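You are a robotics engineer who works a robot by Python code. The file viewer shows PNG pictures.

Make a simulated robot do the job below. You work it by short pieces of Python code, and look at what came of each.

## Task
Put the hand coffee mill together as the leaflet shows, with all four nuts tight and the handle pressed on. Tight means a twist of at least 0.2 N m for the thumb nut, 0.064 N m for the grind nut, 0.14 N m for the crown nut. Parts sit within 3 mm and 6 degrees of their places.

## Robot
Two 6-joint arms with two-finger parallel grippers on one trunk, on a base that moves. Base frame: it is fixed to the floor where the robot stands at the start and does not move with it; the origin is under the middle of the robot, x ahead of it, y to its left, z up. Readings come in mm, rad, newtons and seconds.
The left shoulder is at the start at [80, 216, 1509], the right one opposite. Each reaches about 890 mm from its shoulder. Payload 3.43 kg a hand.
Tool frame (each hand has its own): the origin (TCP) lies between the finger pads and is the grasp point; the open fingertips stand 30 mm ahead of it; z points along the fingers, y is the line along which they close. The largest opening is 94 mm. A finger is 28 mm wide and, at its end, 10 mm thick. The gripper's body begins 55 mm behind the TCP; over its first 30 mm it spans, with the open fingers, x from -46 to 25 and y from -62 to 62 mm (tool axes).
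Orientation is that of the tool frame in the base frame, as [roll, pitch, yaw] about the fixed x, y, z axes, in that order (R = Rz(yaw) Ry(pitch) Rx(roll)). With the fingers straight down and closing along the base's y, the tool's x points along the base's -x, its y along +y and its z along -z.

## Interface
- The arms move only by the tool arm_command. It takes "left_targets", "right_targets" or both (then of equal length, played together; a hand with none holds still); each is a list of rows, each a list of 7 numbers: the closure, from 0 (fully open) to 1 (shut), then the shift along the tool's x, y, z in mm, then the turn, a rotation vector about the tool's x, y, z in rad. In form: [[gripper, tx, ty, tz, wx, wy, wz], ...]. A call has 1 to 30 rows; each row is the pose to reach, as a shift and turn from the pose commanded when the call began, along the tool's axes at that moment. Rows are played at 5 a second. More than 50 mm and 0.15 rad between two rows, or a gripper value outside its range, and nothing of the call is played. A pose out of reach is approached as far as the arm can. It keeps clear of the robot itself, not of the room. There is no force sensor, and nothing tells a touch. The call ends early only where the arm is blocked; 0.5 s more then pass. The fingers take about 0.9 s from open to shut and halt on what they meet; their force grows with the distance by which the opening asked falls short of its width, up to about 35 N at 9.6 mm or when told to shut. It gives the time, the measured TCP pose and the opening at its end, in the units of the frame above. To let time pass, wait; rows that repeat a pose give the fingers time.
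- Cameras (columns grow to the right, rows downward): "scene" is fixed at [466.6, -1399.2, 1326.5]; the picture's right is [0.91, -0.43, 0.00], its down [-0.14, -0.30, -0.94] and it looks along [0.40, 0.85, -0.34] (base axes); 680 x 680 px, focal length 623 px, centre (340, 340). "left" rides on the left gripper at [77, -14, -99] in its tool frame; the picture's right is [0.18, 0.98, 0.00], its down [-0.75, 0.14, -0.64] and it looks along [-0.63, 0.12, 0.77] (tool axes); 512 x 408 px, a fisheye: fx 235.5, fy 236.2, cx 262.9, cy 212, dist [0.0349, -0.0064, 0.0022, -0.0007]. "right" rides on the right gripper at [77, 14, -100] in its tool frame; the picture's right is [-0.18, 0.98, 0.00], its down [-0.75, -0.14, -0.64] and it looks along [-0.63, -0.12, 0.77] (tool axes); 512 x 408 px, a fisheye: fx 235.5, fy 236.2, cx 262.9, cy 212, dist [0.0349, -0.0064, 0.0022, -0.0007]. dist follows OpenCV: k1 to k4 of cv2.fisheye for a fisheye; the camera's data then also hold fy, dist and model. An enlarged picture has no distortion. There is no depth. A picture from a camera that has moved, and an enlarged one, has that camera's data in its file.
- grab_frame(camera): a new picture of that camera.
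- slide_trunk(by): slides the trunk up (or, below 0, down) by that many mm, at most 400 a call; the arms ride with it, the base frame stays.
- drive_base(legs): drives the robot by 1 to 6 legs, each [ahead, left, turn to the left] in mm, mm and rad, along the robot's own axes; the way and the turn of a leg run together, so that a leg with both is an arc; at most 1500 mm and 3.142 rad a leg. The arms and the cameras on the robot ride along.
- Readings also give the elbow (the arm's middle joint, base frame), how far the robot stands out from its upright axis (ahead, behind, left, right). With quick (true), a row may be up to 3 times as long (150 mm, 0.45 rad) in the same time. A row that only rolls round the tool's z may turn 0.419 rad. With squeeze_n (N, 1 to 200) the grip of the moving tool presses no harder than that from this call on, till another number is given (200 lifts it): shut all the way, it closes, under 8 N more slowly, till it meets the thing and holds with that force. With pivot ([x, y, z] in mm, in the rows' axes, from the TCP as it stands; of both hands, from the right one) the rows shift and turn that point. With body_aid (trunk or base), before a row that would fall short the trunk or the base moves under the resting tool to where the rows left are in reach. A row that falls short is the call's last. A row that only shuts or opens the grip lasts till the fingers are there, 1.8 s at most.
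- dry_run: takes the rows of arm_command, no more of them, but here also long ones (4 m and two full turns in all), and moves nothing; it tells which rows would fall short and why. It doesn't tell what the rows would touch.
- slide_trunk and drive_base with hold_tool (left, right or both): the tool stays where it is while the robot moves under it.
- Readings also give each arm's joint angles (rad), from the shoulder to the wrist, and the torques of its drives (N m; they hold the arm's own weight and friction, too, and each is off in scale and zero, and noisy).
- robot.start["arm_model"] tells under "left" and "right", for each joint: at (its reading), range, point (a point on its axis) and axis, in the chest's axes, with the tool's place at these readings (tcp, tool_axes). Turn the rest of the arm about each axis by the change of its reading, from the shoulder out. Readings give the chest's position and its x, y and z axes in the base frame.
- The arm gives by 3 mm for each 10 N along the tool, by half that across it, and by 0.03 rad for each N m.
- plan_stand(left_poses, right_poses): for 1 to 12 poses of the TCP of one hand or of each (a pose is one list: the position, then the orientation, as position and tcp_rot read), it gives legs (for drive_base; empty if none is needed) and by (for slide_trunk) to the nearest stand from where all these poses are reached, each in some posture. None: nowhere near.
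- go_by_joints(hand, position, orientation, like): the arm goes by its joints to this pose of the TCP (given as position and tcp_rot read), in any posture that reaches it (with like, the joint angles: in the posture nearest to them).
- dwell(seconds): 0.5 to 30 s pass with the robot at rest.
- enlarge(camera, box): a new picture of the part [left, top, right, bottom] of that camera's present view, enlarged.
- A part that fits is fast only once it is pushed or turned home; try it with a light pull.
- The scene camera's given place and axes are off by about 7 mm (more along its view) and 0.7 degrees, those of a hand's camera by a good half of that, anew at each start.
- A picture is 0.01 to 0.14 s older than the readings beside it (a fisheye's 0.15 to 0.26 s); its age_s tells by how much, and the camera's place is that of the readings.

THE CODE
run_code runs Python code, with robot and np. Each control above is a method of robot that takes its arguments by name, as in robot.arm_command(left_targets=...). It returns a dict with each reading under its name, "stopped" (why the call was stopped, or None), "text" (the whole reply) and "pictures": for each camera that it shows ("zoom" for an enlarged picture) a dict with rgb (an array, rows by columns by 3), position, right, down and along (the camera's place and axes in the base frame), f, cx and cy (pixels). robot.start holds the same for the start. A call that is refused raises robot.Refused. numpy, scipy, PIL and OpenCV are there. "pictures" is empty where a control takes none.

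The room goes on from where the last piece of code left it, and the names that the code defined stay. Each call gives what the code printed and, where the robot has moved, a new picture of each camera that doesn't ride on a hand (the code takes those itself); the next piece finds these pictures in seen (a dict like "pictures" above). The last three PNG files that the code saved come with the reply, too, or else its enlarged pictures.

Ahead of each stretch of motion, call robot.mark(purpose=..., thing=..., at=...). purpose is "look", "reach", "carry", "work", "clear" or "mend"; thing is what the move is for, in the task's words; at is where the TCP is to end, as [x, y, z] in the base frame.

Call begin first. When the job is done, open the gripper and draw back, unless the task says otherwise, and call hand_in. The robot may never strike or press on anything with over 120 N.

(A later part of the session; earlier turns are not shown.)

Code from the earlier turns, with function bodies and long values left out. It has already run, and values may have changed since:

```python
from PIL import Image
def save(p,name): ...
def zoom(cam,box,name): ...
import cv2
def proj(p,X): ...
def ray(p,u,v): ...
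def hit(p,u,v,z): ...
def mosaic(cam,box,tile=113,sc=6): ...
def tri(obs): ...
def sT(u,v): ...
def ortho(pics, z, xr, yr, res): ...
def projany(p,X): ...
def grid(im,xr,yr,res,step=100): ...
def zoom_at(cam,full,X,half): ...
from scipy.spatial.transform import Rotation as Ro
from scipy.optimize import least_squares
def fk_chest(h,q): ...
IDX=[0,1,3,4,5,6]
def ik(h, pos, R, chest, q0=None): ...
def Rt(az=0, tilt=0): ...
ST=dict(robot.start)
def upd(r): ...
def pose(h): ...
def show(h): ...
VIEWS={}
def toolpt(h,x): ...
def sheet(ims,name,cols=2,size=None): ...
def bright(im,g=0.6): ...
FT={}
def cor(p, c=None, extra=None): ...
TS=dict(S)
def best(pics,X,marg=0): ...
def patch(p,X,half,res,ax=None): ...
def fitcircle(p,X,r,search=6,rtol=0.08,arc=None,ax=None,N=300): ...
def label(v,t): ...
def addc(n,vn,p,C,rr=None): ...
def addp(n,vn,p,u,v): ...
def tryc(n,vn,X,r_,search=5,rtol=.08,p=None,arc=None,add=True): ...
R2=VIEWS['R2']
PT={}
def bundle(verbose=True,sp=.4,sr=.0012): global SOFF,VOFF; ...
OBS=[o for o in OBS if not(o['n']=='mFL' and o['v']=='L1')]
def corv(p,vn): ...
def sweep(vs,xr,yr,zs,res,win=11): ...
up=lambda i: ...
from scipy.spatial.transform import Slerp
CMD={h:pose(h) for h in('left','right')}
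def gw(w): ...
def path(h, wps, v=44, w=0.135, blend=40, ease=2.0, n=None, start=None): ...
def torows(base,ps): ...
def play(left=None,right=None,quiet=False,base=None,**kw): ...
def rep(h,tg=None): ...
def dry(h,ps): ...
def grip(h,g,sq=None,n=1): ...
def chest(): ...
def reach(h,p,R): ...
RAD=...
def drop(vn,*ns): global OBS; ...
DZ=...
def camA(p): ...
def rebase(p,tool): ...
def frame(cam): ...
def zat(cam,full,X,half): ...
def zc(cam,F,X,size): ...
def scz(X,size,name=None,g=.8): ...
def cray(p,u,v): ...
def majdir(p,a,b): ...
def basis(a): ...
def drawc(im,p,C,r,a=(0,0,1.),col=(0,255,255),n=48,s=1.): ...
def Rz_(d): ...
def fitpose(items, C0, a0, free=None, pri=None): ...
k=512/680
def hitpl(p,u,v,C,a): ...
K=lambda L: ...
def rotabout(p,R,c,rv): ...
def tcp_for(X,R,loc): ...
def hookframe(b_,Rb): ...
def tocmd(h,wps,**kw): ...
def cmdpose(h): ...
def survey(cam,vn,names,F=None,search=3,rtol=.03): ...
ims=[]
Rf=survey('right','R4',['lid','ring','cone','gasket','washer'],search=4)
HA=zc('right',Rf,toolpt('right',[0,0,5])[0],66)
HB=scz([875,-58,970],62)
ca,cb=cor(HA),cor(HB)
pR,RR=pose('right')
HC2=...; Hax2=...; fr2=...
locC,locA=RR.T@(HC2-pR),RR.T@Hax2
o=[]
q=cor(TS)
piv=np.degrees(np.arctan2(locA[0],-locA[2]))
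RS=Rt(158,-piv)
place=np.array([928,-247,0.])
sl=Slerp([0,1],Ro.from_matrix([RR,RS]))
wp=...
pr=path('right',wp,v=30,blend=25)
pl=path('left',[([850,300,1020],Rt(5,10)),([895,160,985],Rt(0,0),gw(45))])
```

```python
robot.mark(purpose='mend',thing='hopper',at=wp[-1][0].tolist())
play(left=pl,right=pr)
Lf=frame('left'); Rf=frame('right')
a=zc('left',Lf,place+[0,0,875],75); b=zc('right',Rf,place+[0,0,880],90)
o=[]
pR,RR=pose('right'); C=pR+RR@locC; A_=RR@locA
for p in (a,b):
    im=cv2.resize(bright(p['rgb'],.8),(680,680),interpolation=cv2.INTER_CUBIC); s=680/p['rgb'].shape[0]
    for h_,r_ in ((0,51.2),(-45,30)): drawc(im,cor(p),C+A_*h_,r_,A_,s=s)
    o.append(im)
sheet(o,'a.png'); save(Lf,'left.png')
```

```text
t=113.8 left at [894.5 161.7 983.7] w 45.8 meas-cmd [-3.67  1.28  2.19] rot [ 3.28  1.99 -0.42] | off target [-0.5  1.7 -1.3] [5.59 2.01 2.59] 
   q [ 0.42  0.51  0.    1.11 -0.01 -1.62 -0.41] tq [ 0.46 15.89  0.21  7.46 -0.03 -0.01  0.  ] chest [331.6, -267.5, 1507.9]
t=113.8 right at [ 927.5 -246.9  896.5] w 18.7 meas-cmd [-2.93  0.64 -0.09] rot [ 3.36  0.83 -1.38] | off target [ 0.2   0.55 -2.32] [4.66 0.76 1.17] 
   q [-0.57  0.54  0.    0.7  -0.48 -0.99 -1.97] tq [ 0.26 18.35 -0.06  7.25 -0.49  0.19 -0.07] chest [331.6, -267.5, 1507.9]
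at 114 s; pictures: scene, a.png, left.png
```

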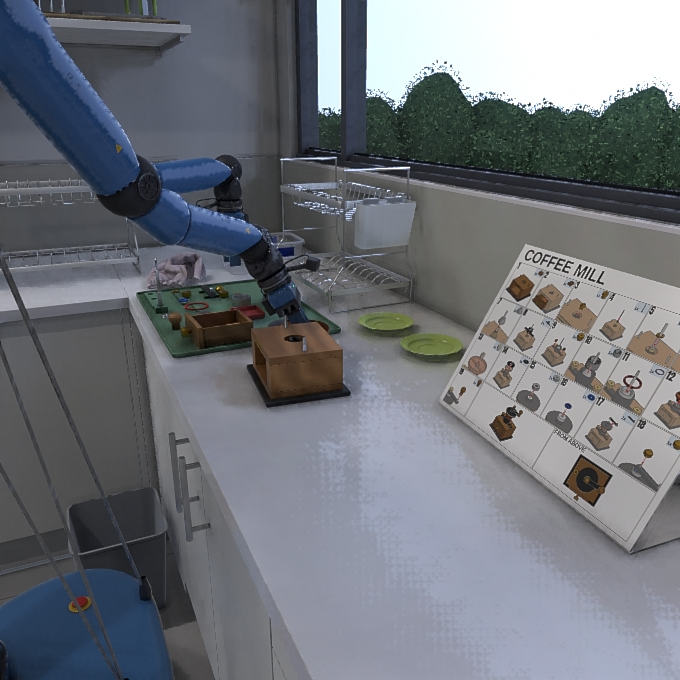

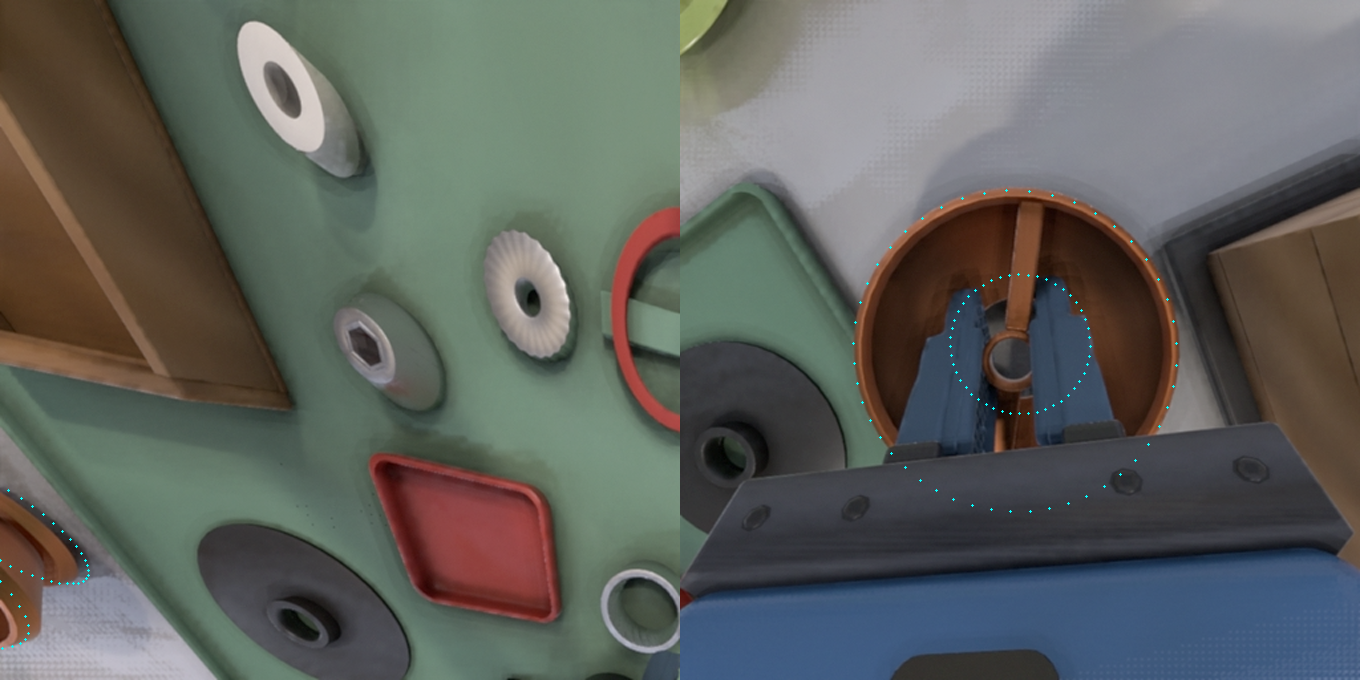

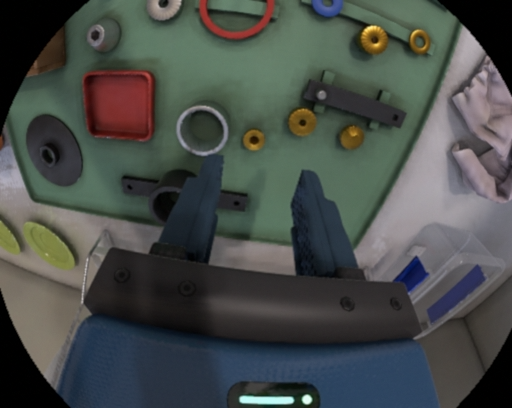

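```python
def jac(h):
    q=np.array(ST[h+'_joint angles']); P,R,_=fk_chest(h,q); J=np.zeros((6,6))
    for k_,i in enumerate(IDX):
        dq=q.copy(); dq[i]+=1e-4; P2,R2_,_=fk_chest(h,dq); J[:3,k_]=(P2-P)/1e-4/1000; J[3:,k_]=Ro.from_matrix(R2_@R.T).as_rotvec()/1e-4
    return J
def tq(h): return np.array(ST[h+'_joint torques'])[IDX]
def force(h,t0,loc=(0,0,25)):
    # force of the surroundings on the tool, from the change of the drive torques
    J=jac(h); r=pose(h)[1]@np.array(loc,float)/1000; Jp=J[:3]+np.cross(J[3:].T,r).T; w=1/np.array([.3,.45,.35,.09,.09,.06])
    return -np.linalg.lstsq(Jp.T*w[:,None],(tq(h)-t0)*w,rcond=None)[0]
def shift(h,d,n=None,g=None,rv=None,quiet=True,**kw):
    p,R=pose(h); R2_=R if rv is None else Ro.from_rotvec(rv).as_matrix()@R
    return play(**{h:path(h,[(p+np.array(d,float),R2_,g)],n=n)},quiet=quiet,**kw)
def touch(h,steps,thr=3.,dirn=(0,0,-1.),t0=None,n=1):
    t0=tq(h) if t0 is None else t0; dirn=np.array(dirn,float)
    for s in steps:
        r=shift(h,dirn*s,n=max(n,int(np.ceil(s/4)))); F=force(h,t0); print(f'  step {s} pos',pose(h)[0],'dev',pose(h)[0]-CMD[h][0],'F',F)
        if -F@dirn>thr or r['stopped']: return True
    return False
robot.mark(purpose='mend',thing='hopper',at=[927.5,-247,893])
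touch('right',[3,2,2,2],thr=2.5)
```

```text
step 3 pos [ 927.4 -246.8  894.7] dev [-3.03  0.75  1.11] F [ 0.66 -0.28 -0.93]
  step 2 pos [ 928.  -247.7  892. ] dev [-2.43 -0.14  0.41] F [-0.79 -0.66  0.84]
  step 2 pos [ 928.  -247.3  891.7] dev [-2.44  0.26  2.11] F [-1.93 -1.2   4.69]
at 115 s; pictures: scene
```

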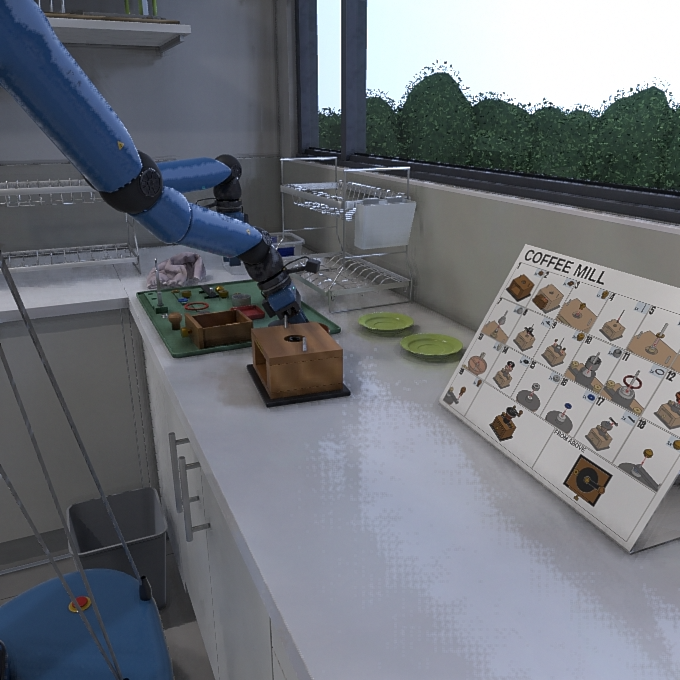

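```python
robot.mark(purpose='clear',thing='hopper',at=[900,-235,965])
pR,RR=pose('right')
play(right=[(pR+[0,0,1.8],RR,gw(24))]*3,quiet=True)
pR,RR=pose('right')
play(right=path('right',[(pR-20*RR[:,2]+[0,0,4],RR,gw(26)),(pR-50*RR[:,2]+[0,0,25],RR,gw(30))],v=20))
Rf=frame('right'); b=zc('right',Rf,place+[0,0,885],70); save(b,'a.png')
# the drawer, from the earlier views
def mo(vn,z,xr,yr,res): return grid(ortho([corv(p,vn) for p in VIEWS[vn]],z,xr,yr,res),xr,yr,res,20)
sheet([mo('L1',898,(680,860),(-180,-40),.2),mo('L2',898,(680,860),(-180,-40),.2)],'b.png')
```

```text
t=117.4 right at [ 904.6 -238.6  960.1] w 29.7 meas-cmd [-3.63  0.19 -0.19] rot [ 2.23 -1.95 -2.38] | off target [-1.86  0.93 -0.76] [ 5.4  -1.11  0.97] 
   q [-0.61  0.4   0.    1.14 -0.43 -1.27 -2.08] tq [-0.09 16.81  0.2   6.85 -0.66  0.3  -0.02] chest [331.1, -267.0, 1508.9]
at 117 s; pictures: scene, a.png, b.png
```

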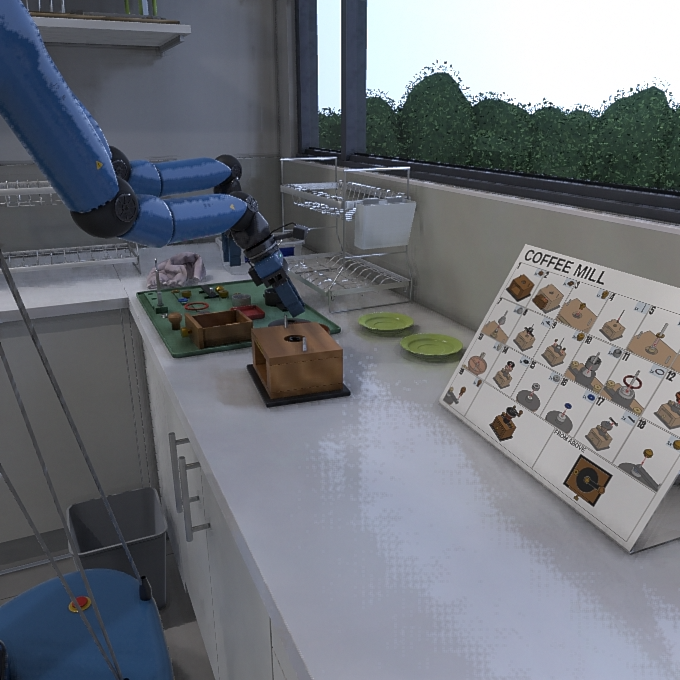

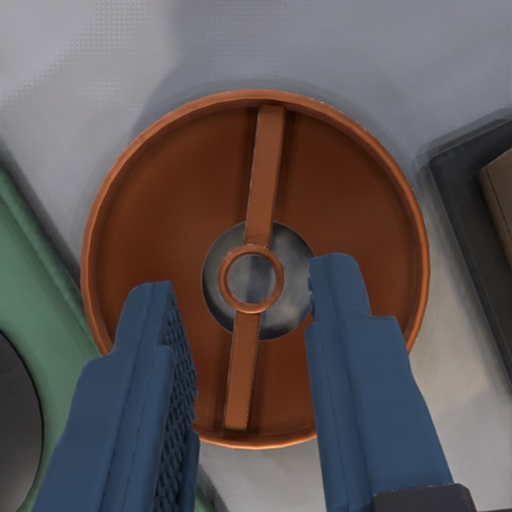

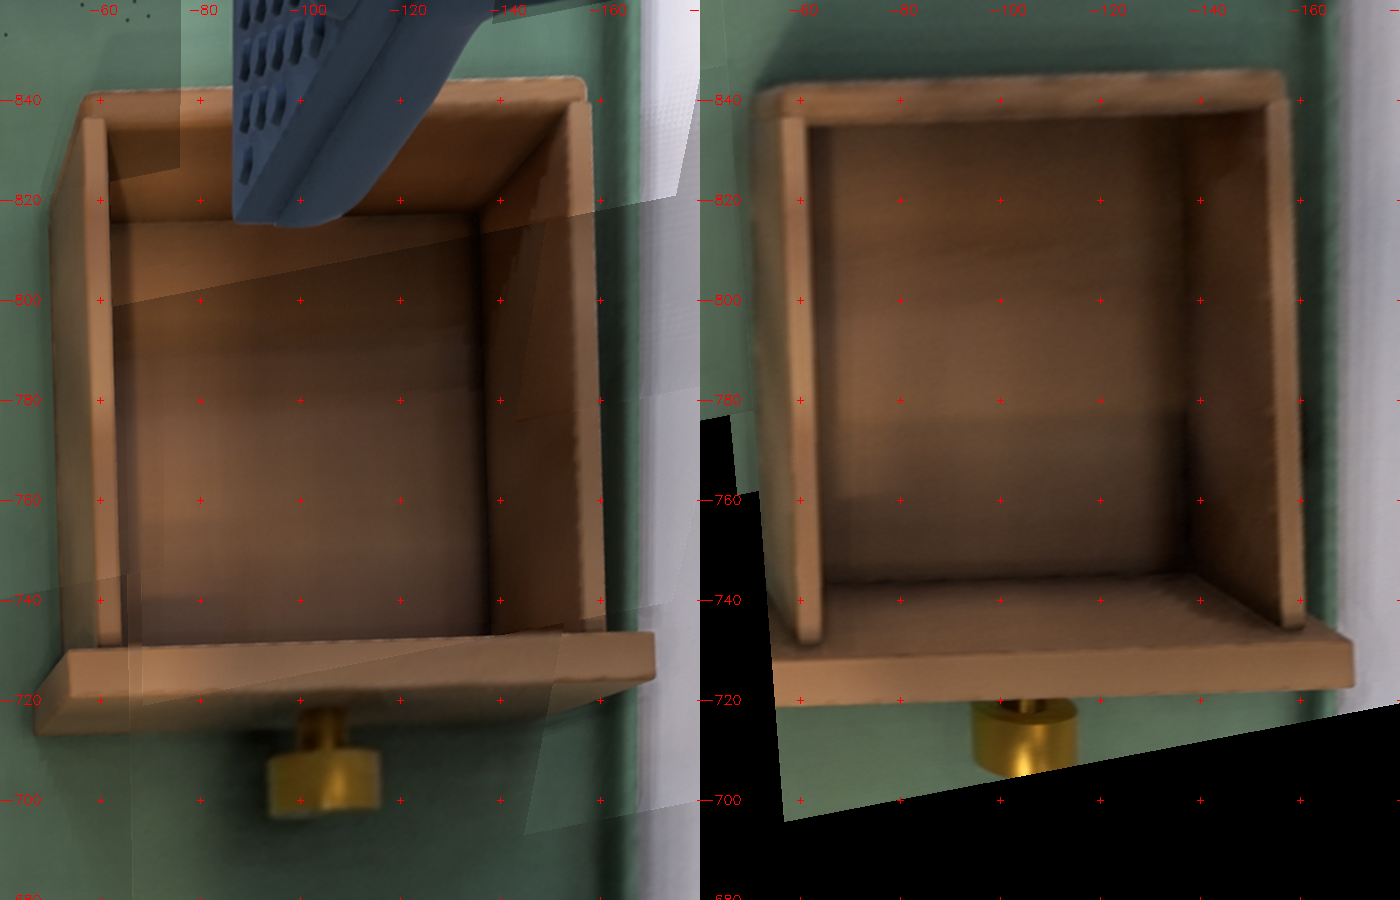

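```python
ims=[]; survey('right','R5',['lid','earR','housing'],F=Rf,search=4)
pp=zc('right',Rf,PT['mBL'],30); q=cor(pp); im=bright(pp['rgb'],.7).copy(); u=projany(q,PT['mBL'])[0]; cv2.drawMarker(im,(int(u[0]),int(u[1])),(0,255,255),0,12); ims.append(cv2.resize(im,(240,240)))
HOP=fitcircle(cor(b),place+[0,0,894.2],51.2,4,.02); print('hopper',HOP[:2]); ims.append(cv2.resize(HOP[2],(240,240)))
Lf=survey('left','L5',['washer','gasket','ring','cone','lid'],search=4)
sheet(ims,'a.png',5)
def millframe():
    ey=PT['mFL']-PT['mFR']+PT['stud1']-PT['stud2']; ey[2]=0; ey/=np.linalg.norm(ey); ex=np.cross(ey,[0,0,1.]); return PT['mhole'].copy(),ex,ey
MC,MX,MY=millframe(); print(MC,MX,np.degrees(np.arctan2(MX[1],MX[0])))
tom=lambda X:np.array([(X-MC)@MX,(X-MC)@MY,X[2]])
for n in ('mFR','mFL','mBL','bFR','bFL','stud1','stud2'): print(n,tom(PT[n]))
F0=(PT['mFR']+PT['mFL'])/2
q=corv(DZ[5],'R3')
for u,v in ((227,191),(461,180),(132,283),(396,273)): print('opening',tom(hitpl(q,u,v,F0,MX)))
q=corv(R2[4],'R2'); print('opening',tom(hitpl(q,465,336,F0,MX)),tom(hitpl(q,440,486,F0,MX)))
q=corv(FT['right',1],'R2'); print('opening',tom(hitpl(q,752-512,594-512,F0,MX)))
q=corv(DZ[0],'R3'); qs=cor(TS)
print('knob face',tri([(q,245,210),(qs,324,526)]),'knob root',tri([(q,280,392),(qs,383,518)]))
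print('panel bottom R',tri([(corv(DZ[1],'R3'),736-512,97),(qs,431,626)]),'panel top L',tri([(corv(DZ[2],'R3'),1382-1024,215),(qs,339,409)]))
print('rear top R',tri([(corv(DZ[3],'R3'),240,812-512),(qs,749,457)]))
```

```text
hopper (array([ 927.72, -248.05,  894.2 ]), np.float64(50.65579385225279))
[ 849.04 -397.95  935.87] [ 0.99 -0.12  0.  ] -6.673947104749589
mFR [-64.5  -79.65 935.7 ]
mFL [-64.36  79.85 935.41]
mBL [ 64.85  78.29 935.3 ]
bFR [-64.64 -79.39 861.12]
bFL [-65.11  78.98 862.7 ]
stud1 [ -0.04  65.37 960.02]
stud2 [  0.1  -65.97 960.04]
opening [-64.43 -51.21 873.56]
opening [-64.43  50.11 872.59]
opening [-64.43 -47.57 921.94]
opening [-64.43  53.25 921.64]
opening [-64.43 -52.11 873.32] [-64.43 -51.91 921.31]
opening [-64.43  51.72 873.01]
knob face (array([ 700.6, -110.9,  878.7]), [0.2, 0.2]) knob root (array([ 722.1, -110.6,  878.5]), [0.2, 0.2])
panel bottom R (array([ 723.7, -167.5,  856.1]), [0.3, 0.3]) panel top L (array([720.3, -52.8, 903. ]), [0.4, 0.4])
rear top R (array([ 844.8, -156.6,  897.2]), [0.3, 0.3])
at 117 s; pictures: a.png
```

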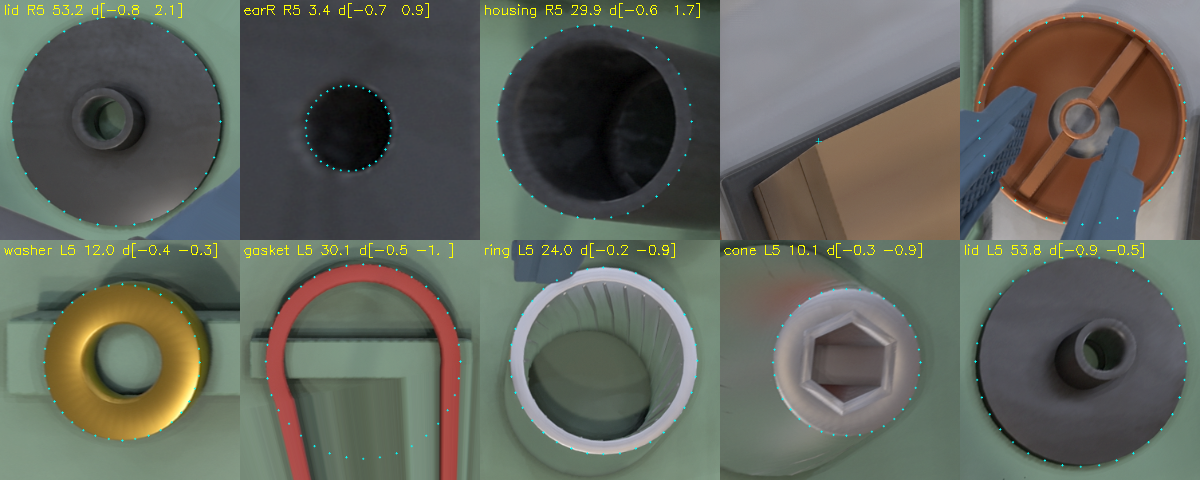

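```python
drop('L5','gasket'); bundle(False); MC,MX,MY=millframe()
q=corv(DZ[0],'R3'); qs=cor(TS); KN=tri([(q,245,210),(qs,324,526)])[0]; print(KN)
RD=Rt(1.5,0); tg=np.array([KN[0]+3,KN[1],898.5])
pr=path('right',[([800,-190,1000],Rt(75,-14)),(tg+[0,0,80],Rt(10,0),gw(46)),(tg+[0,0,32],RD)],w=.145); dry('right',pr); print(len(pr))
robot.mark(purpose='reach',thing='drawer',at=tg.tolist()); play(right=pr)
Rf=frame('right'); a=zc('right',Rf,KN+[8,0,0],30); b=scz(KN+[10,0,15],45)
o=[]
for p in (a,b):
    im=cv2.resize(bright(p['rgb'],.8),(680,680),interpolation=cv2.INTER_CUBIC); s=680/p['rgb'].shape[0]
    drawc(im,cor(p),KN,12,[1,.026,0],s=s); o.append(im)
sheet(o,'a.png')
```

```text
left [ 0.94 -2.63  4.15] [ 9.77  4.51 -7.83] sd [0.33 0.46 0.75] [2.22 1.86 1.28]
right [-0.56  0.38  1.37] [  4.68   3.64 -11.36] sd [0.32 0.5  0.64] [2.57 1.6  1.41]
scene [ 1.33  4.83 12.74] [-7.21 -0.06  4.36] sd [2.52 2.37 4.27] [1.86 1.78 3.42]
finger [0.12 0.37 0.12] stands [ 0.45 -0.49  0.26  0.03 -2.05 -0.42 -4.92 -0.14  1.34] cost 27.643846139276597 137
[ 700.6 -110.8  878.7]
dry right every row is in reach
22
t=122.3 right at [ 705.8 -111.6  932. ] w 45.7 meas-cmd [-1.07 -0.07  1.2 ] rot [ 1.61 -0.97  3.03] | off target [ 2.2 -0.8  1.5] [-0.62  0.98  5.41] 
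   q [-0.9   0.35  0.    1.2   0.   -1.55  0.87] tq [-0.08 14.78  0.02  7.19 -0.04 -0.11 -0.08] chest [331.0, -267.0, 1508.9]
at 122 s; pictures: scene, a.png
```

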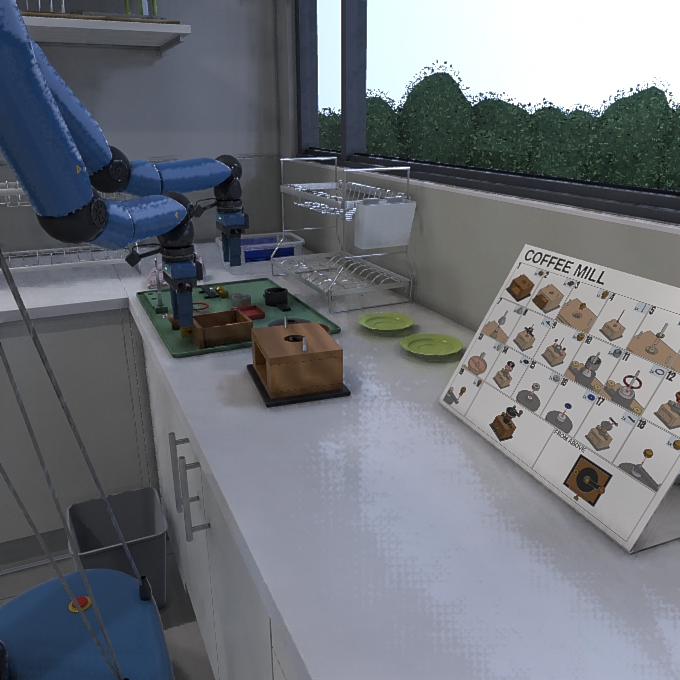

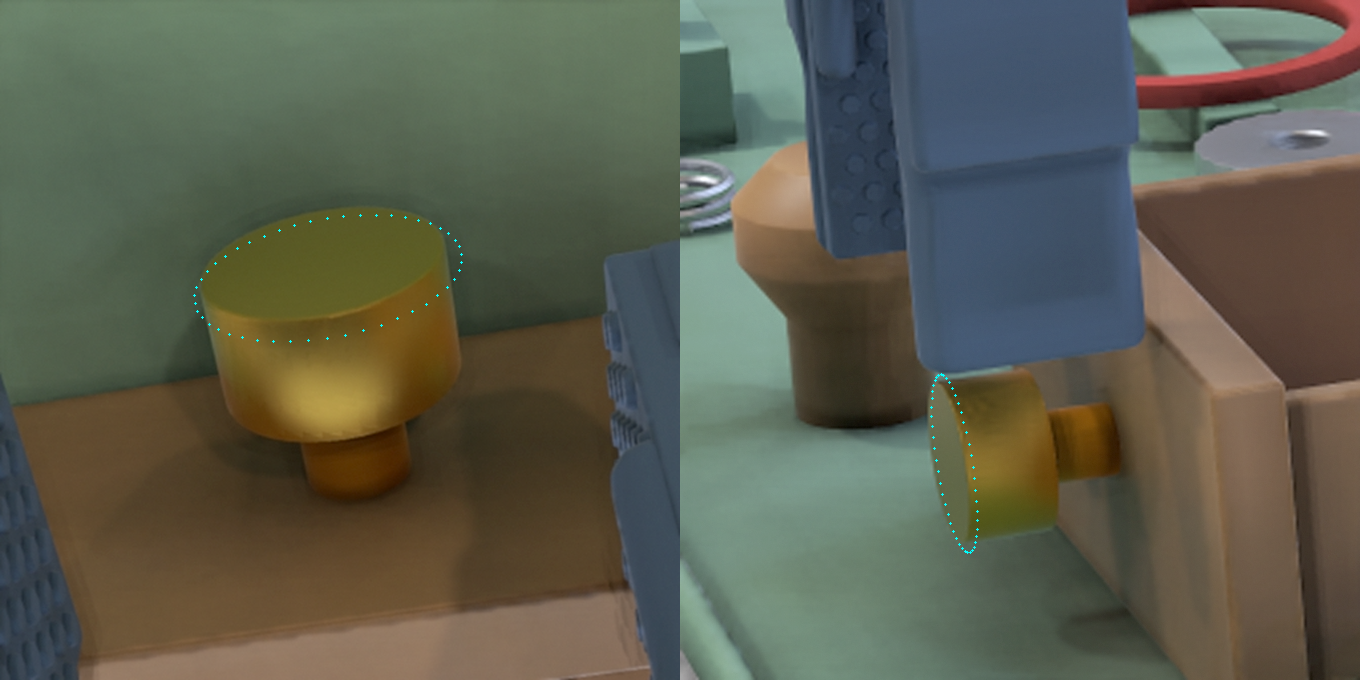

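```python
q=cor(b); pR,RR=pose('right'); yf=pR[1]-22.85-9
for u,v in ((238,366),(463,340),(457,150),(449,60)): print('finger',hitpl(q,u,v,np.array([0,yf,0]),np.array([0,1.,0])))
for u,v in ((535,392),(460,290)): print('panel top front',hit(q,u,v,903))
print('root',hitpl(q,436,440,np.array([0,-111,0]),np.array([0,1.,0])))
qa=cor(a)
print('panel top front by hand cam',hit(qa,82*k,660*k,903),hit(qa,618*k,585*k,903),'bottom',hit(qa,15*k,408*k,853.5),hit(qa,605*k,316*k,853.5))
print(tri([(qa,322*k,263*k),(q,272,460)]))
```

```text
finger [ 691.33 -143.45  903.83]
finger [ 720.44 -143.45  903.09]
finger [ 721.85 -143.45  928.9 ]
finger [ 721.84 -143.45  941.1 ]
panel top front [ 724.09 -168.21  903.  ]
panel top front [ 724.86 -122.22  903.  ]
root [ 722.13 -111.    878.84]
panel top front by hand cam [ 721.82 -135.27  903.  ] [720.28 -88.82 903.  ] bottom [ 723.03 -148.27  853.5 ] [720.99 -84.26 853.5 ]
(array([ 699.8, -111.1,  879.1]), [0.5, 0.5])
at 122 s; pictures: none, as the robot has not moved
```

```python
RD=Rt(1.5,3); robot.mark(purpose='reach',thing='drawer',at=[705,-111,889.5])
play(right=path('right',[([702,-111.2,922],RD),([702.5,-111.1,892],RD,gw(34)),([705.3,-111,889.5],RD,gw(32))],v=14,blend=3))
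grip('right',1.0,sq=200)
Rf=frame('right'); b=scz(KN+[60,0,10],85)
sheet([Rf['rgb'],b['rgb']],'a.png'); DB0=b
```

```text
t=124.6 right at [ 704.7 -112.2  889.4] w 31.6 meas-cmd [-1.63 -1.2   1.1 ] rot [-0.01  0.35  0.36] | off target [-0.6 -1.2 -0.1] [-1.62  1.32 -2.67] 
   q [-0.92  0.35  0.    1.06 -0.04 -1.38  0.9 ] tq [ 0.06 15.75  0.11  6.49 -0.04  0.15 -0.03] chest [331.1, -267.1, 1508.9]
t=125.1 right at [ 704.8 -112.   889.3] w 21.0 meas-cmd [-1.53 -1.    1.  ] rot [-0.01  0.35  0.36] 
   q [-0.92  0.35  0.    1.06 -0.04 -1.38  0.9 ] tq [ 0.   14.67  0.08  6.82 -0.14  0.14 -0.01] chest [330.9, -267.0, 1508.9]
at 125 s; pictures: scene, a.png
```

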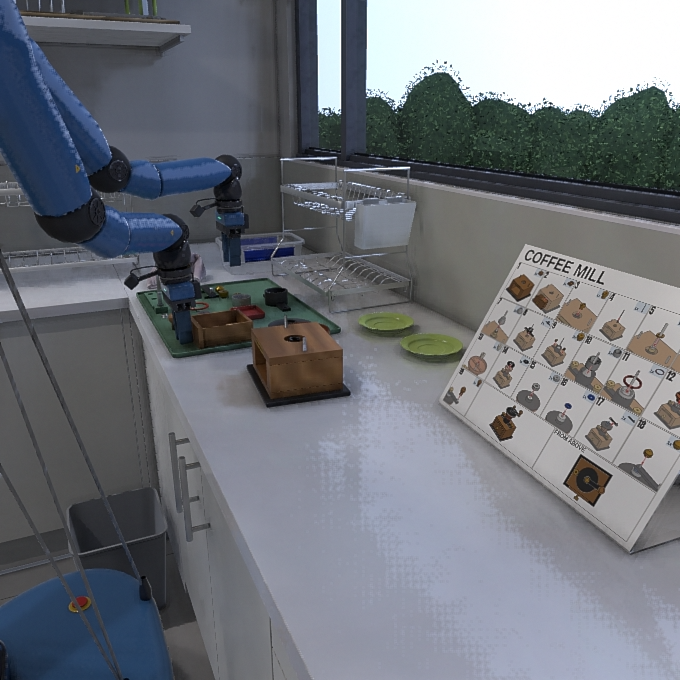

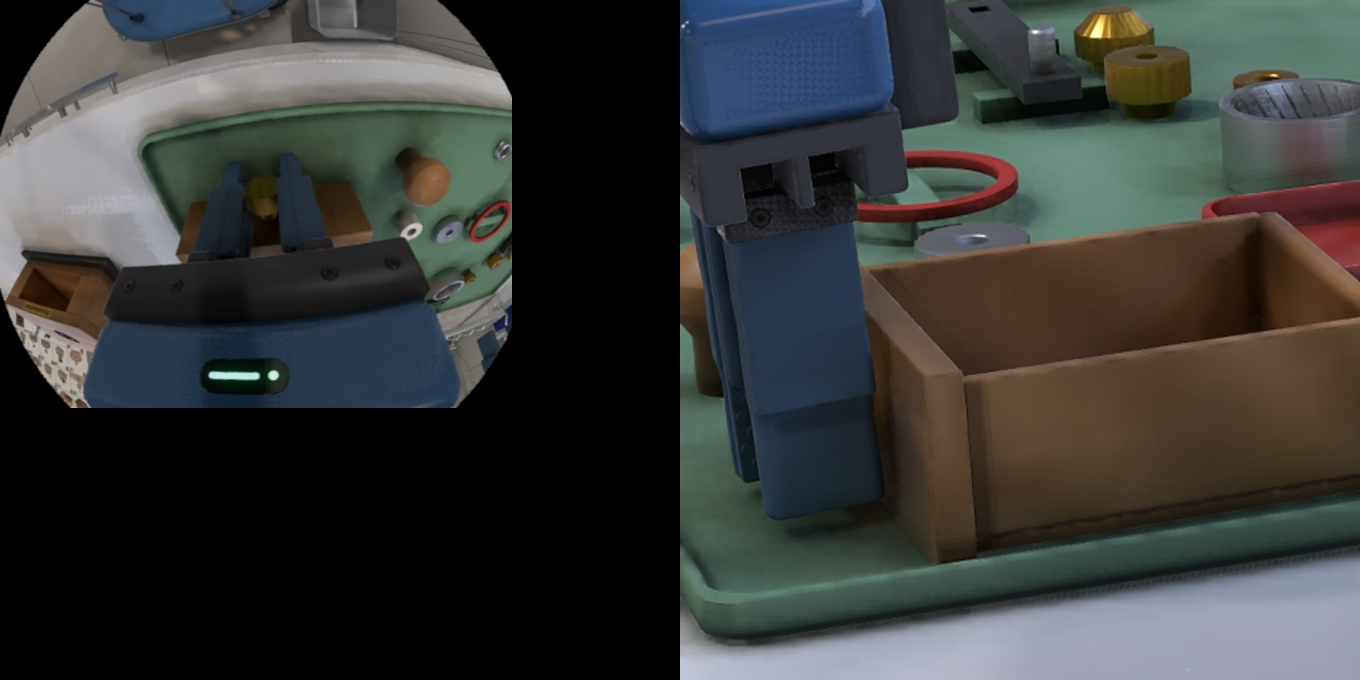

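```python
pR,RR=pose('right'); a=zc('right',Rf,[722,-110,885],70); DA0=a; save(a,'b.png')
Rd0=Rz_(1.5); O0=np.array([731,-111.3,853.5]); Dloc=RR.T@(O0-pR); DR=RR.T@Rd0
def drawer_tcp(O,yaw,pitch=0):
    R=Rz_(yaw)@Ro.from_euler('y',pitch,degrees=True).as_matrix()@DR.T; return np.array(O,float)-R@Dloc,R
myaw=np.degrees(np.arctan2(MX[1],MX[0])); OF=MC-64.5*MX; OF[2]=874.8
wp=[drawer_tcp(O0+[-3,0,30],1.5),drawer_tcp([660,-235,885],-2),drawer_tcp(OF-128*MX+35*MY+[0,0,4],myaw),drawer_tcp(OF-124*MX+[0,0,1],myaw)]
for w_ in wp: print(w_[0],reach('right',*w_))
pr=path('right',wp,v=30,blend=25); r=dry('right',pr)
if 'every' in r['text']:
    robot.mark(purpose='carry',thing='drawer',at=wp[-1][0].tolist()); play(right=pr)
Rf=frame('right'); b=scz(OF-50*MX+[0,0,20],100); a=zc('right',Rf,OF-120*MX+[0,0,25],100)
sheet([cv2.resize(a['rgb'],(680,680)),b['rgb']],'a.png')
```

```text
[ 701.8 -112.   919.3] (array([-0.93,  0.33,  0.  ,  1.19, -0.04, -1.49,  0.9 ]), 0.0)
[ 633.81 -234.1   920.8 ] (array([-0.87, -0.08,  0.  ,  1.7 , -0.04, -1.6 ,  0.9 ]), 0.0)
[ 635.66 -337.18  914.6 ] (array([-0.61, -0.26,  0.  ,  1.85, -0.03, -1.56,  0.72]), 0.0)
[ 635.56 -372.41  911.6 ] (array([-0.49, -0.31,  0.  ,  1.88, -0.03, -1.53,  0.6 ]), 0.0)
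dry right every row is in reach
t=128.0 right at [ 635.3 -371.3  911.1] w 21.0 meas-cmd [-1.69  0.08  0.53] rot [2.87 6.05 1.02] | off target [-0.26  1.11 -0.5 ] [2.88 5.7  0.66] 
   q [-0.49 -0.31  0.    1.89 -0.03 -1.54  0.6 ] tq [-0.4   3.12  0.14  7.41 -0.17  0.26  0.01] chest [330.9, -267.3, 1508.9]
at 128 s; pictures: scene, b.png, a.png
```

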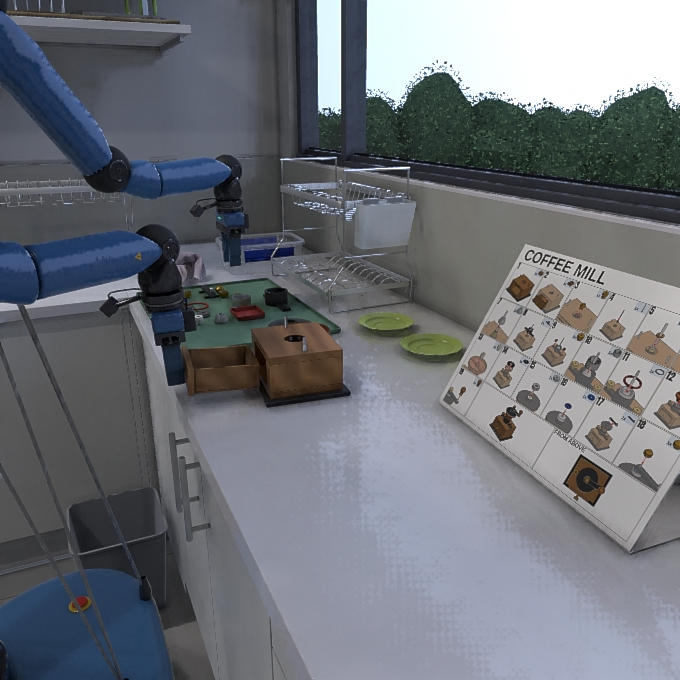

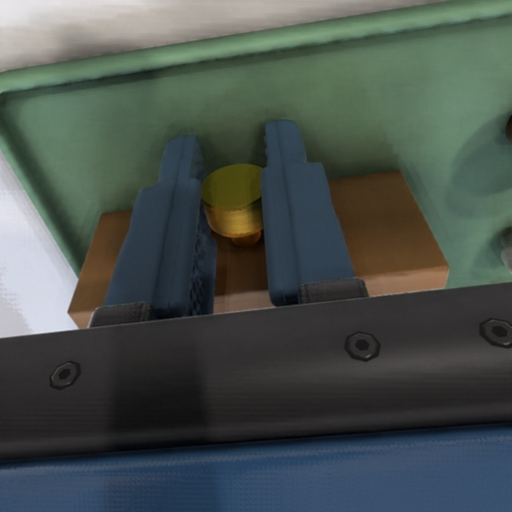

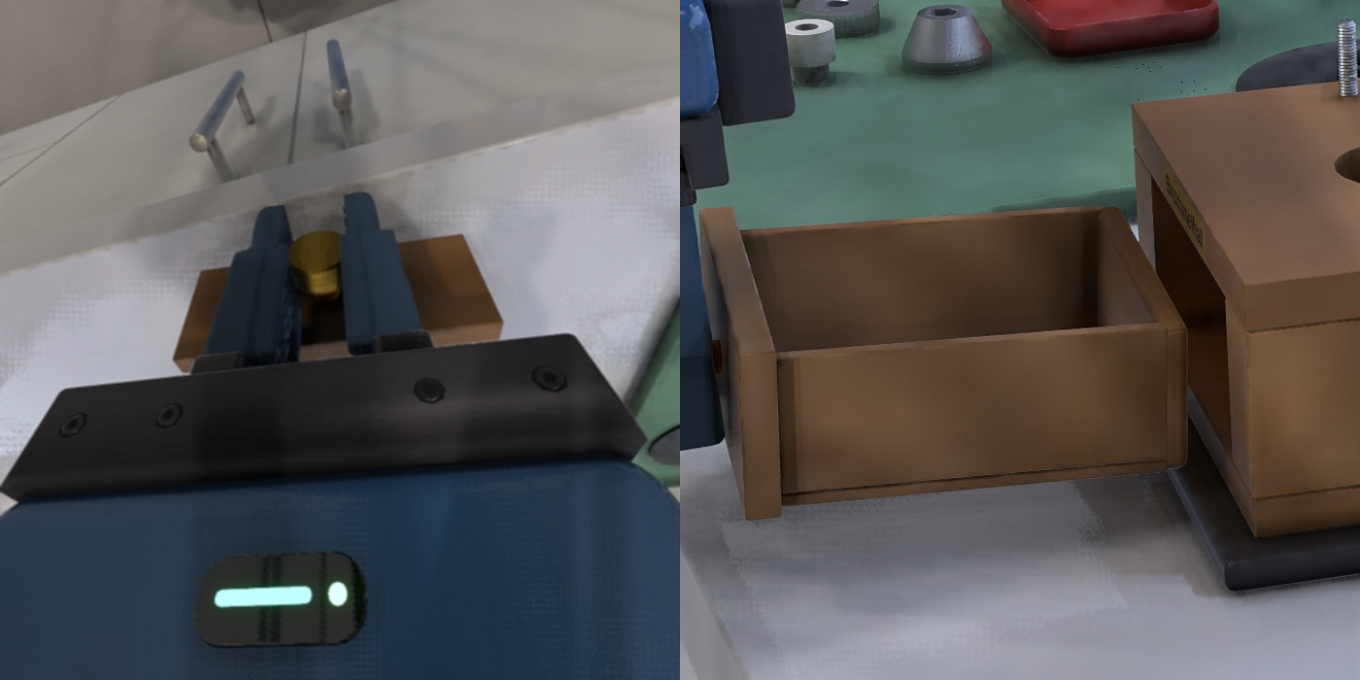

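```python
qa,qb=cor(a),cor(b)
obs=[(qb,lambda d:(-d[0],-d[1],d[3]),68,352),(qb,lambda d:(0,-d[1],d[3]),96,350),(qb,lambda d:(-d[0],-d[1],d[2]),66,519),(qb,lambda d:(0,-d[1],d[2]),101,517),(qb,lambda d:(-d[0],d[1],d[3]),19,209),(qb,lambda d:(0,d[1],d[3]),53,208),
 (qb,lambda d:(d[4],-51,d[5]),486,324),(qb,lambda d:(d[4],-51,0),488,469),(qb,lambda d:(d[4],51,d[5]),416,207),
 (qa,lambda d:(-d[0],-d[1],d[2]),200*k,271*k),(qa,lambda d:(-d[0],d[1],d[2]),465*k,234*k),(qa,lambda d:(-d[0],-d[1],d[3]),173*k,357*k),(qa,lambda d:(-d[0],d[1],d[3]),503*k,321*k)]
Mm=np.stack([MX,MY,[0,0,1.]],1); d0=np.array([9,58,-1,50,107,44.5])
def f(x):
    R=Mm@Ro.from_rotvec(x[3:6]).as_matrix(); O=np.array([OF[0],OF[1],0])+Mm@x[:3]; out=[]
    for p,g,u,v in obs:
        X=O+R@np.array(g(x[6:]),float); out+=list((projany(p,X)[0]-[u,v])*((X-p['position'])@p['along'])/p['f'])
    # the side wall's top and bottom edges at the front
    for z,u,v in ((x[11],110,351),(0,110,503)):
        U=projany(qb,O+np.array([[0,-51,z],[100,-51,z]])@R.T); t=U[1]-U[0]; t/=np.linalg.norm(t); out.append(np.cross(t,np.array([u,v])-U[0])*.3)
    return np.r_[out,(x[6:]-d0)/4]
s=least_squares(f,np.r_[-124,0,875,0,0,0,d0]); x=s.x; print(x[:3],np.degrees(x[3:6]),x[6:],np.sqrt((s.fun**2).mean()))
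Rl=Ro.from_rotvec(x[3:6]).as_matrix(); print('rear bottom centre',x[:3]+Rl@[113,0,0],'rear top',x[:3]+Rl@[113,0,x[11]])
for u,v in ((546,295),(553,472)): print('opening in scene',tom(hitpl(qb,u,v,F0,MX)))
print(tom(hitpl(qb,567,283,F0,MX)),tom(hitpl(qb,576,536,F0,MX)))
```

```text
[-125.37    1.7   876.7 ] [0.03 3.36 0.33] [  9.12  57.29  -0.92  46.75 106.45  43.71] 0.6127806276604097
rear bottom centre [-12.57   2.36 870.07] rear top [-10.     2.35 913.71]
opening in scene [-64.14 -50.31 921.52]
opening in scene [-64.14 -48.15 866.89]
[-64.14 -79.87 936.18] [-64.14 -76.28 859.58]
at 128 s; pictures: none, as the robot has not moved
```

```python
for yy in (-49,-51):
    print(yy,[tom(hitpl(qb,u,v,MC+yy*MY,MY)) for u,v in ((110,503),(488,469),(110,351),(486,324),(101,517),(96,350))])
p=zc('right',Rf,OF-130*MX+[0,0,25],75); o=[]
for p in (p,scz(OF-10*MX-30*MY+[0,0,22],42)):
    im=cv2.resize(bright(p['rgb'],.7),(680,680),interpolation=cv2.INTER_CUBIC); s_=680/p['rgb'].shape[0]; q=cor(p)
    R=Mm@Rl; O=np.array([OF[0],OF[1],0])+Mm@x[:3]; dd=x[6:]
    for X in [(a_,b_,c_) for a_ in(-dd[0],0) for b_ in(-dd[1],dd[1]) for c_ in(dd[2],dd[3])]+[(dd[4],b_,c_) for b_ in(-51,51) for c_ in(0,dd[5])]:
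        u=projany(q,O+R@X)[0]*s_; cv2.drawMarker(im,(int(u[0]),int(u[1])),(0,255,255),0,9)
    for X in [(0,b_,c_) for b_ in(-52,52) for c_ in(873.1,921.5)]:
        u=projany(q,np.array([OF[0],OF[1],0])+Mm@X)[0]*s_; cv2.drawMarker(im,(int(u[0]),int(u[1])),(255,0,0),0,9)
    o.append(im)
sheet(o,'a.png')
```

```text
-49 [array([-186.51,  -49.  ,  876.22]), array([-82.7 , -49.  , 870.93]), array([-182.88,  -49.  ,  920.46]), array([-81.06, -49.  , 914.62]), array([-189.22,  -49.  ,  872.45]), array([-186.5 ,  -49.  ,  921.25])]
-51 [array([-186.65,  -51.  ,  877.12]), array([-83.06, -51.  , 871.84]), array([-183.03,  -51.  ,  921.27]), array([-81.42, -51.  , 915.44]), array([-189.37,  -51.  ,  873.35]), array([-186.65,  -51.  ,  922.06])]
at 128 s; pictures: a.png
```

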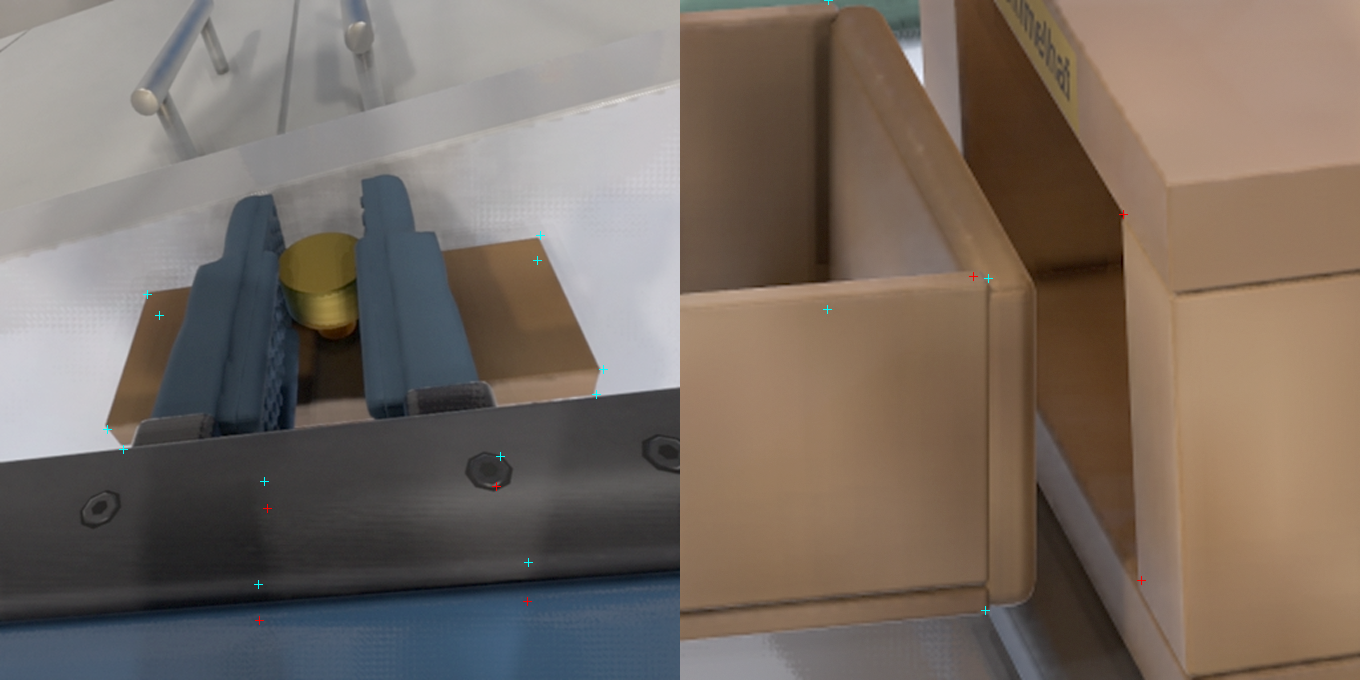

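```python
pR,RR=pose('right'); O=np.array([OF[0],OF[1],0])+Mm@x[:3]
p1,R1=rotabout(pR,RR,O,-MY*np.radians(3.1)+np.array([0,0,-.003])); p1=p1-1.7*MY+[0,0,-1.4]
robot.mark(purpose='carry',thing='drawer',at=(p1+125*MX).tolist())
play(right=path('right',[(p1+4*MX,R1),(p1+9*MX,R1)],v=5,w=.03,blend=2)); t0=tq('right')
def chk(X=None,size=42):
    p=scz(OF-10*MX-30*MY+[0,0,22] if X is None else X,size); im=bright(p['rgb'],.7).copy(); return p,im
p,im1=chk(); Image.fromarray(im1).save('a.png'); PB=p
```

```text
t=129.4 right at [ 642.2 -374.   908.8] w 21.0 meas-cmd [-1.74 -0.16  0.99] rot [ 0.42 -2.61 -4.1 ] | off target [-0.04 -0.26  0.51] [-2.46 -8.66 -5.13] 
   q [-0.5  -0.32  0.    1.88 -0.07 -1.47  0.63] tq [ 0.22  3.66  0.17  7.81 -0.13  0.15 -0.05] chest [331.2, -267.1, 1508.9]
at 129 s; pictures: scene, a.png
```

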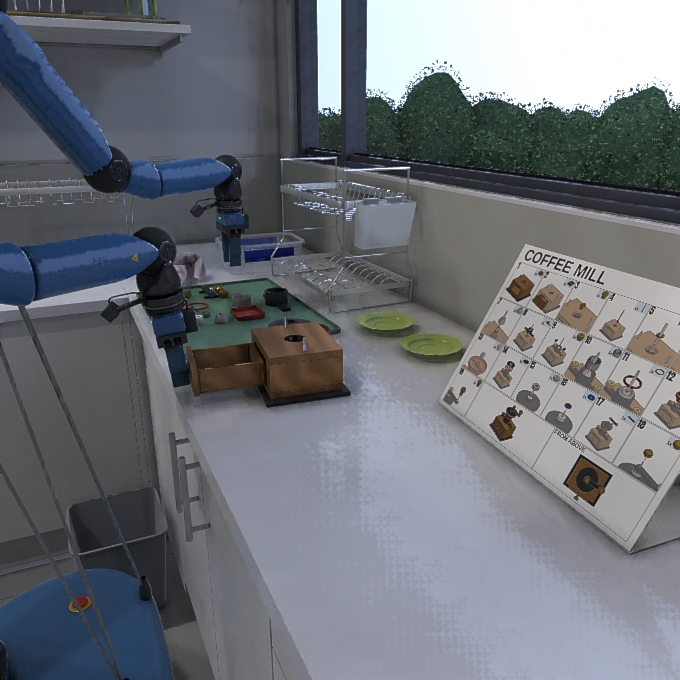

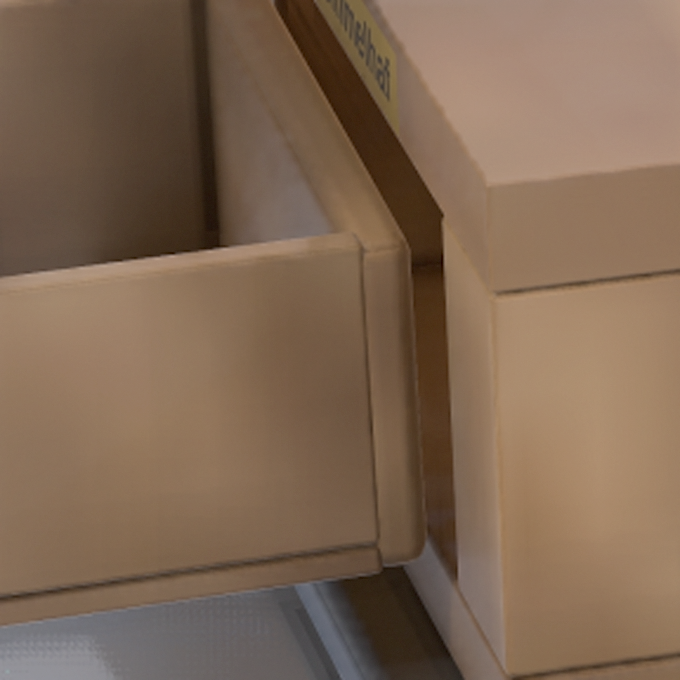

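```python
pR,RR=pose('right')
R1=Ro.from_rotvec([0,.004,.003]).as_matrix()@RR
play(right=path('right',[(pR+24*MX+[0,0,-.3],R1)],v=7)); F=force('right',t0); print('F',Mm.T@F)
if np.linalg.norm(F)<5:
    pR,RR=pose('right'); play(right=path('right',[(pR+88*MX+[0,0,-.7],)],v=14)); F=force('right',t0); print('F',Mm.T@F)
b=scz(OF+[0,0,25],100); Rf=frame('right'); sheet([b['rgb'],Rf['rgb']],'a.png')
```

```text
t=131.1 right at [ 665.3 -376.1  908.9] w 21.0 meas-cmd [-2.49  0.44  1.45] rot [ 1.05 -1.64  3.89] | off target [-0.74  0.69  0.4 ] [0.62 0.96 8.  ] 
   q [-0.44 -0.27  0.    1.84 -0.05 -1.49  0.56] tq [-0.6   4.19  0.09  7.91 -0.26  0.18  0.03] chest [331.2, -267.1, 1508.9]
F [-0.2   0.02 -0.64]
t=133.3 right at [ 752.  -386.9  907.3] w 21.0 meas-cmd [-3.15  0.21  0.69] rot [-0.93 -1.41  2.69] | off target [-0.7  -0.57 -0.9 ] [-1.98  0.23 -1.21] 
   q [-0.3  -0.05  0.    1.64 -0.04 -1.49  0.42] tq [ 0.26  8.47  0.28  7.62 -0.12  0.35 -0.1 ] chest [331.2, -267.1, 1508.9]
F [-1.23 -0.67 -3.12]
at 133 s; pictures: scene, a.png
```

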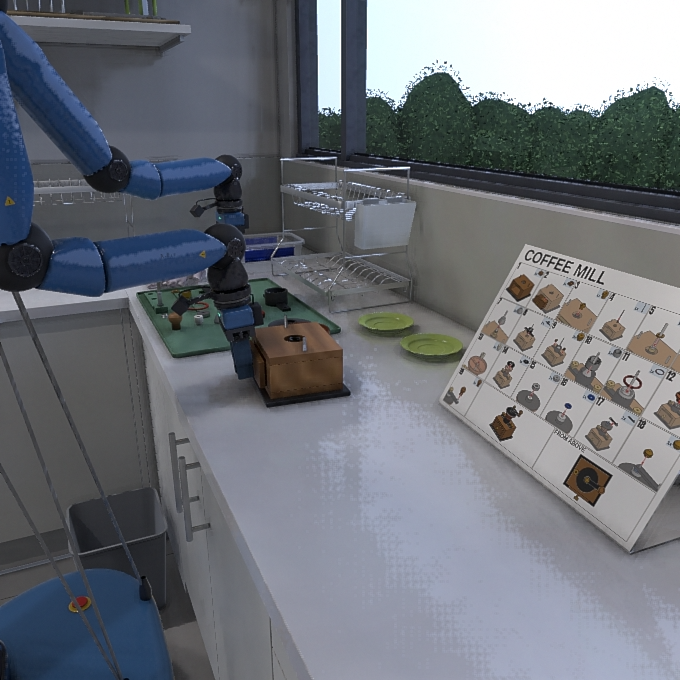

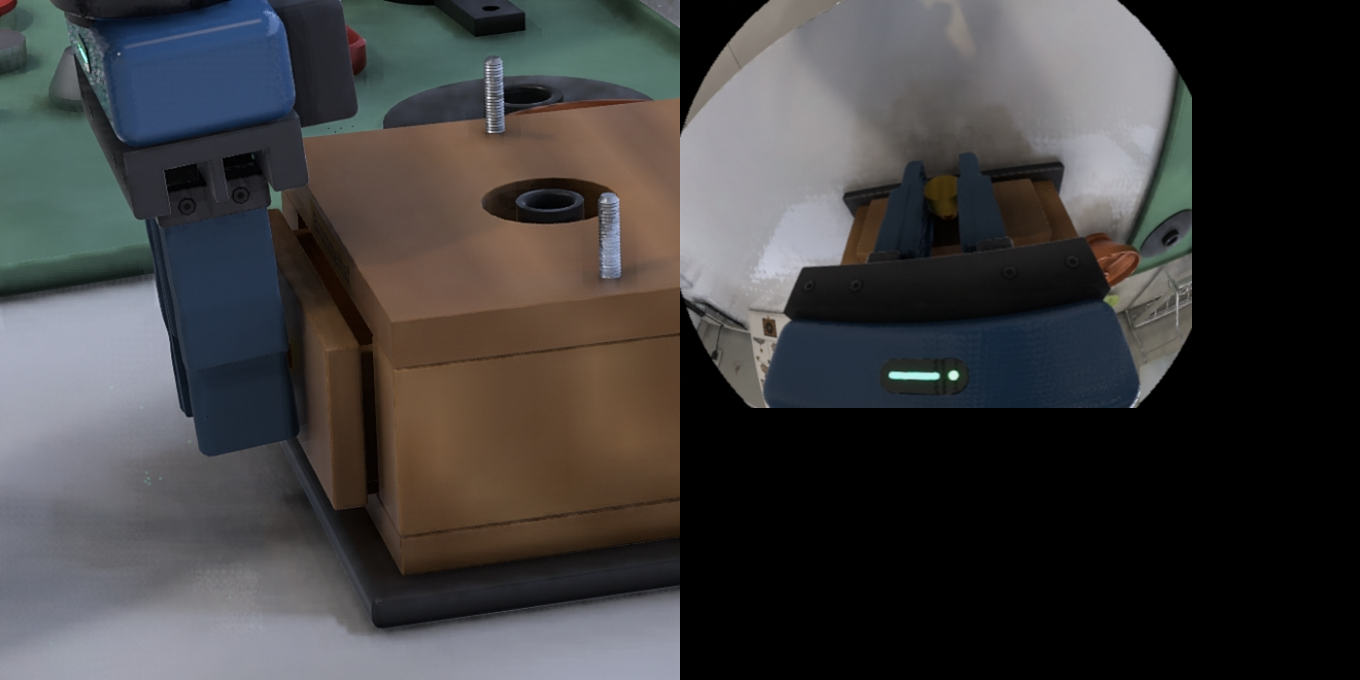

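```python
robot.mark(purpose='work',thing='drawer',at=(pose('right')[0]+5.5*MX).tolist())
dirn=MX+np.array([0,0,-.12])
touch('right',[5,1.2,1.2],thr=2.5,dirn=dirn/np.linalg.norm(dirn))
b=scz(OF-45*MY+[0,0,25],45); save(b,'a.png')
```

```text
step 5 pos [ 756.1 -387.3  908.3] dev [-3.98  0.4   2.29] F [-3.24 -0.42 -0.15]
at 134 s; pictures: scene, a.png
```

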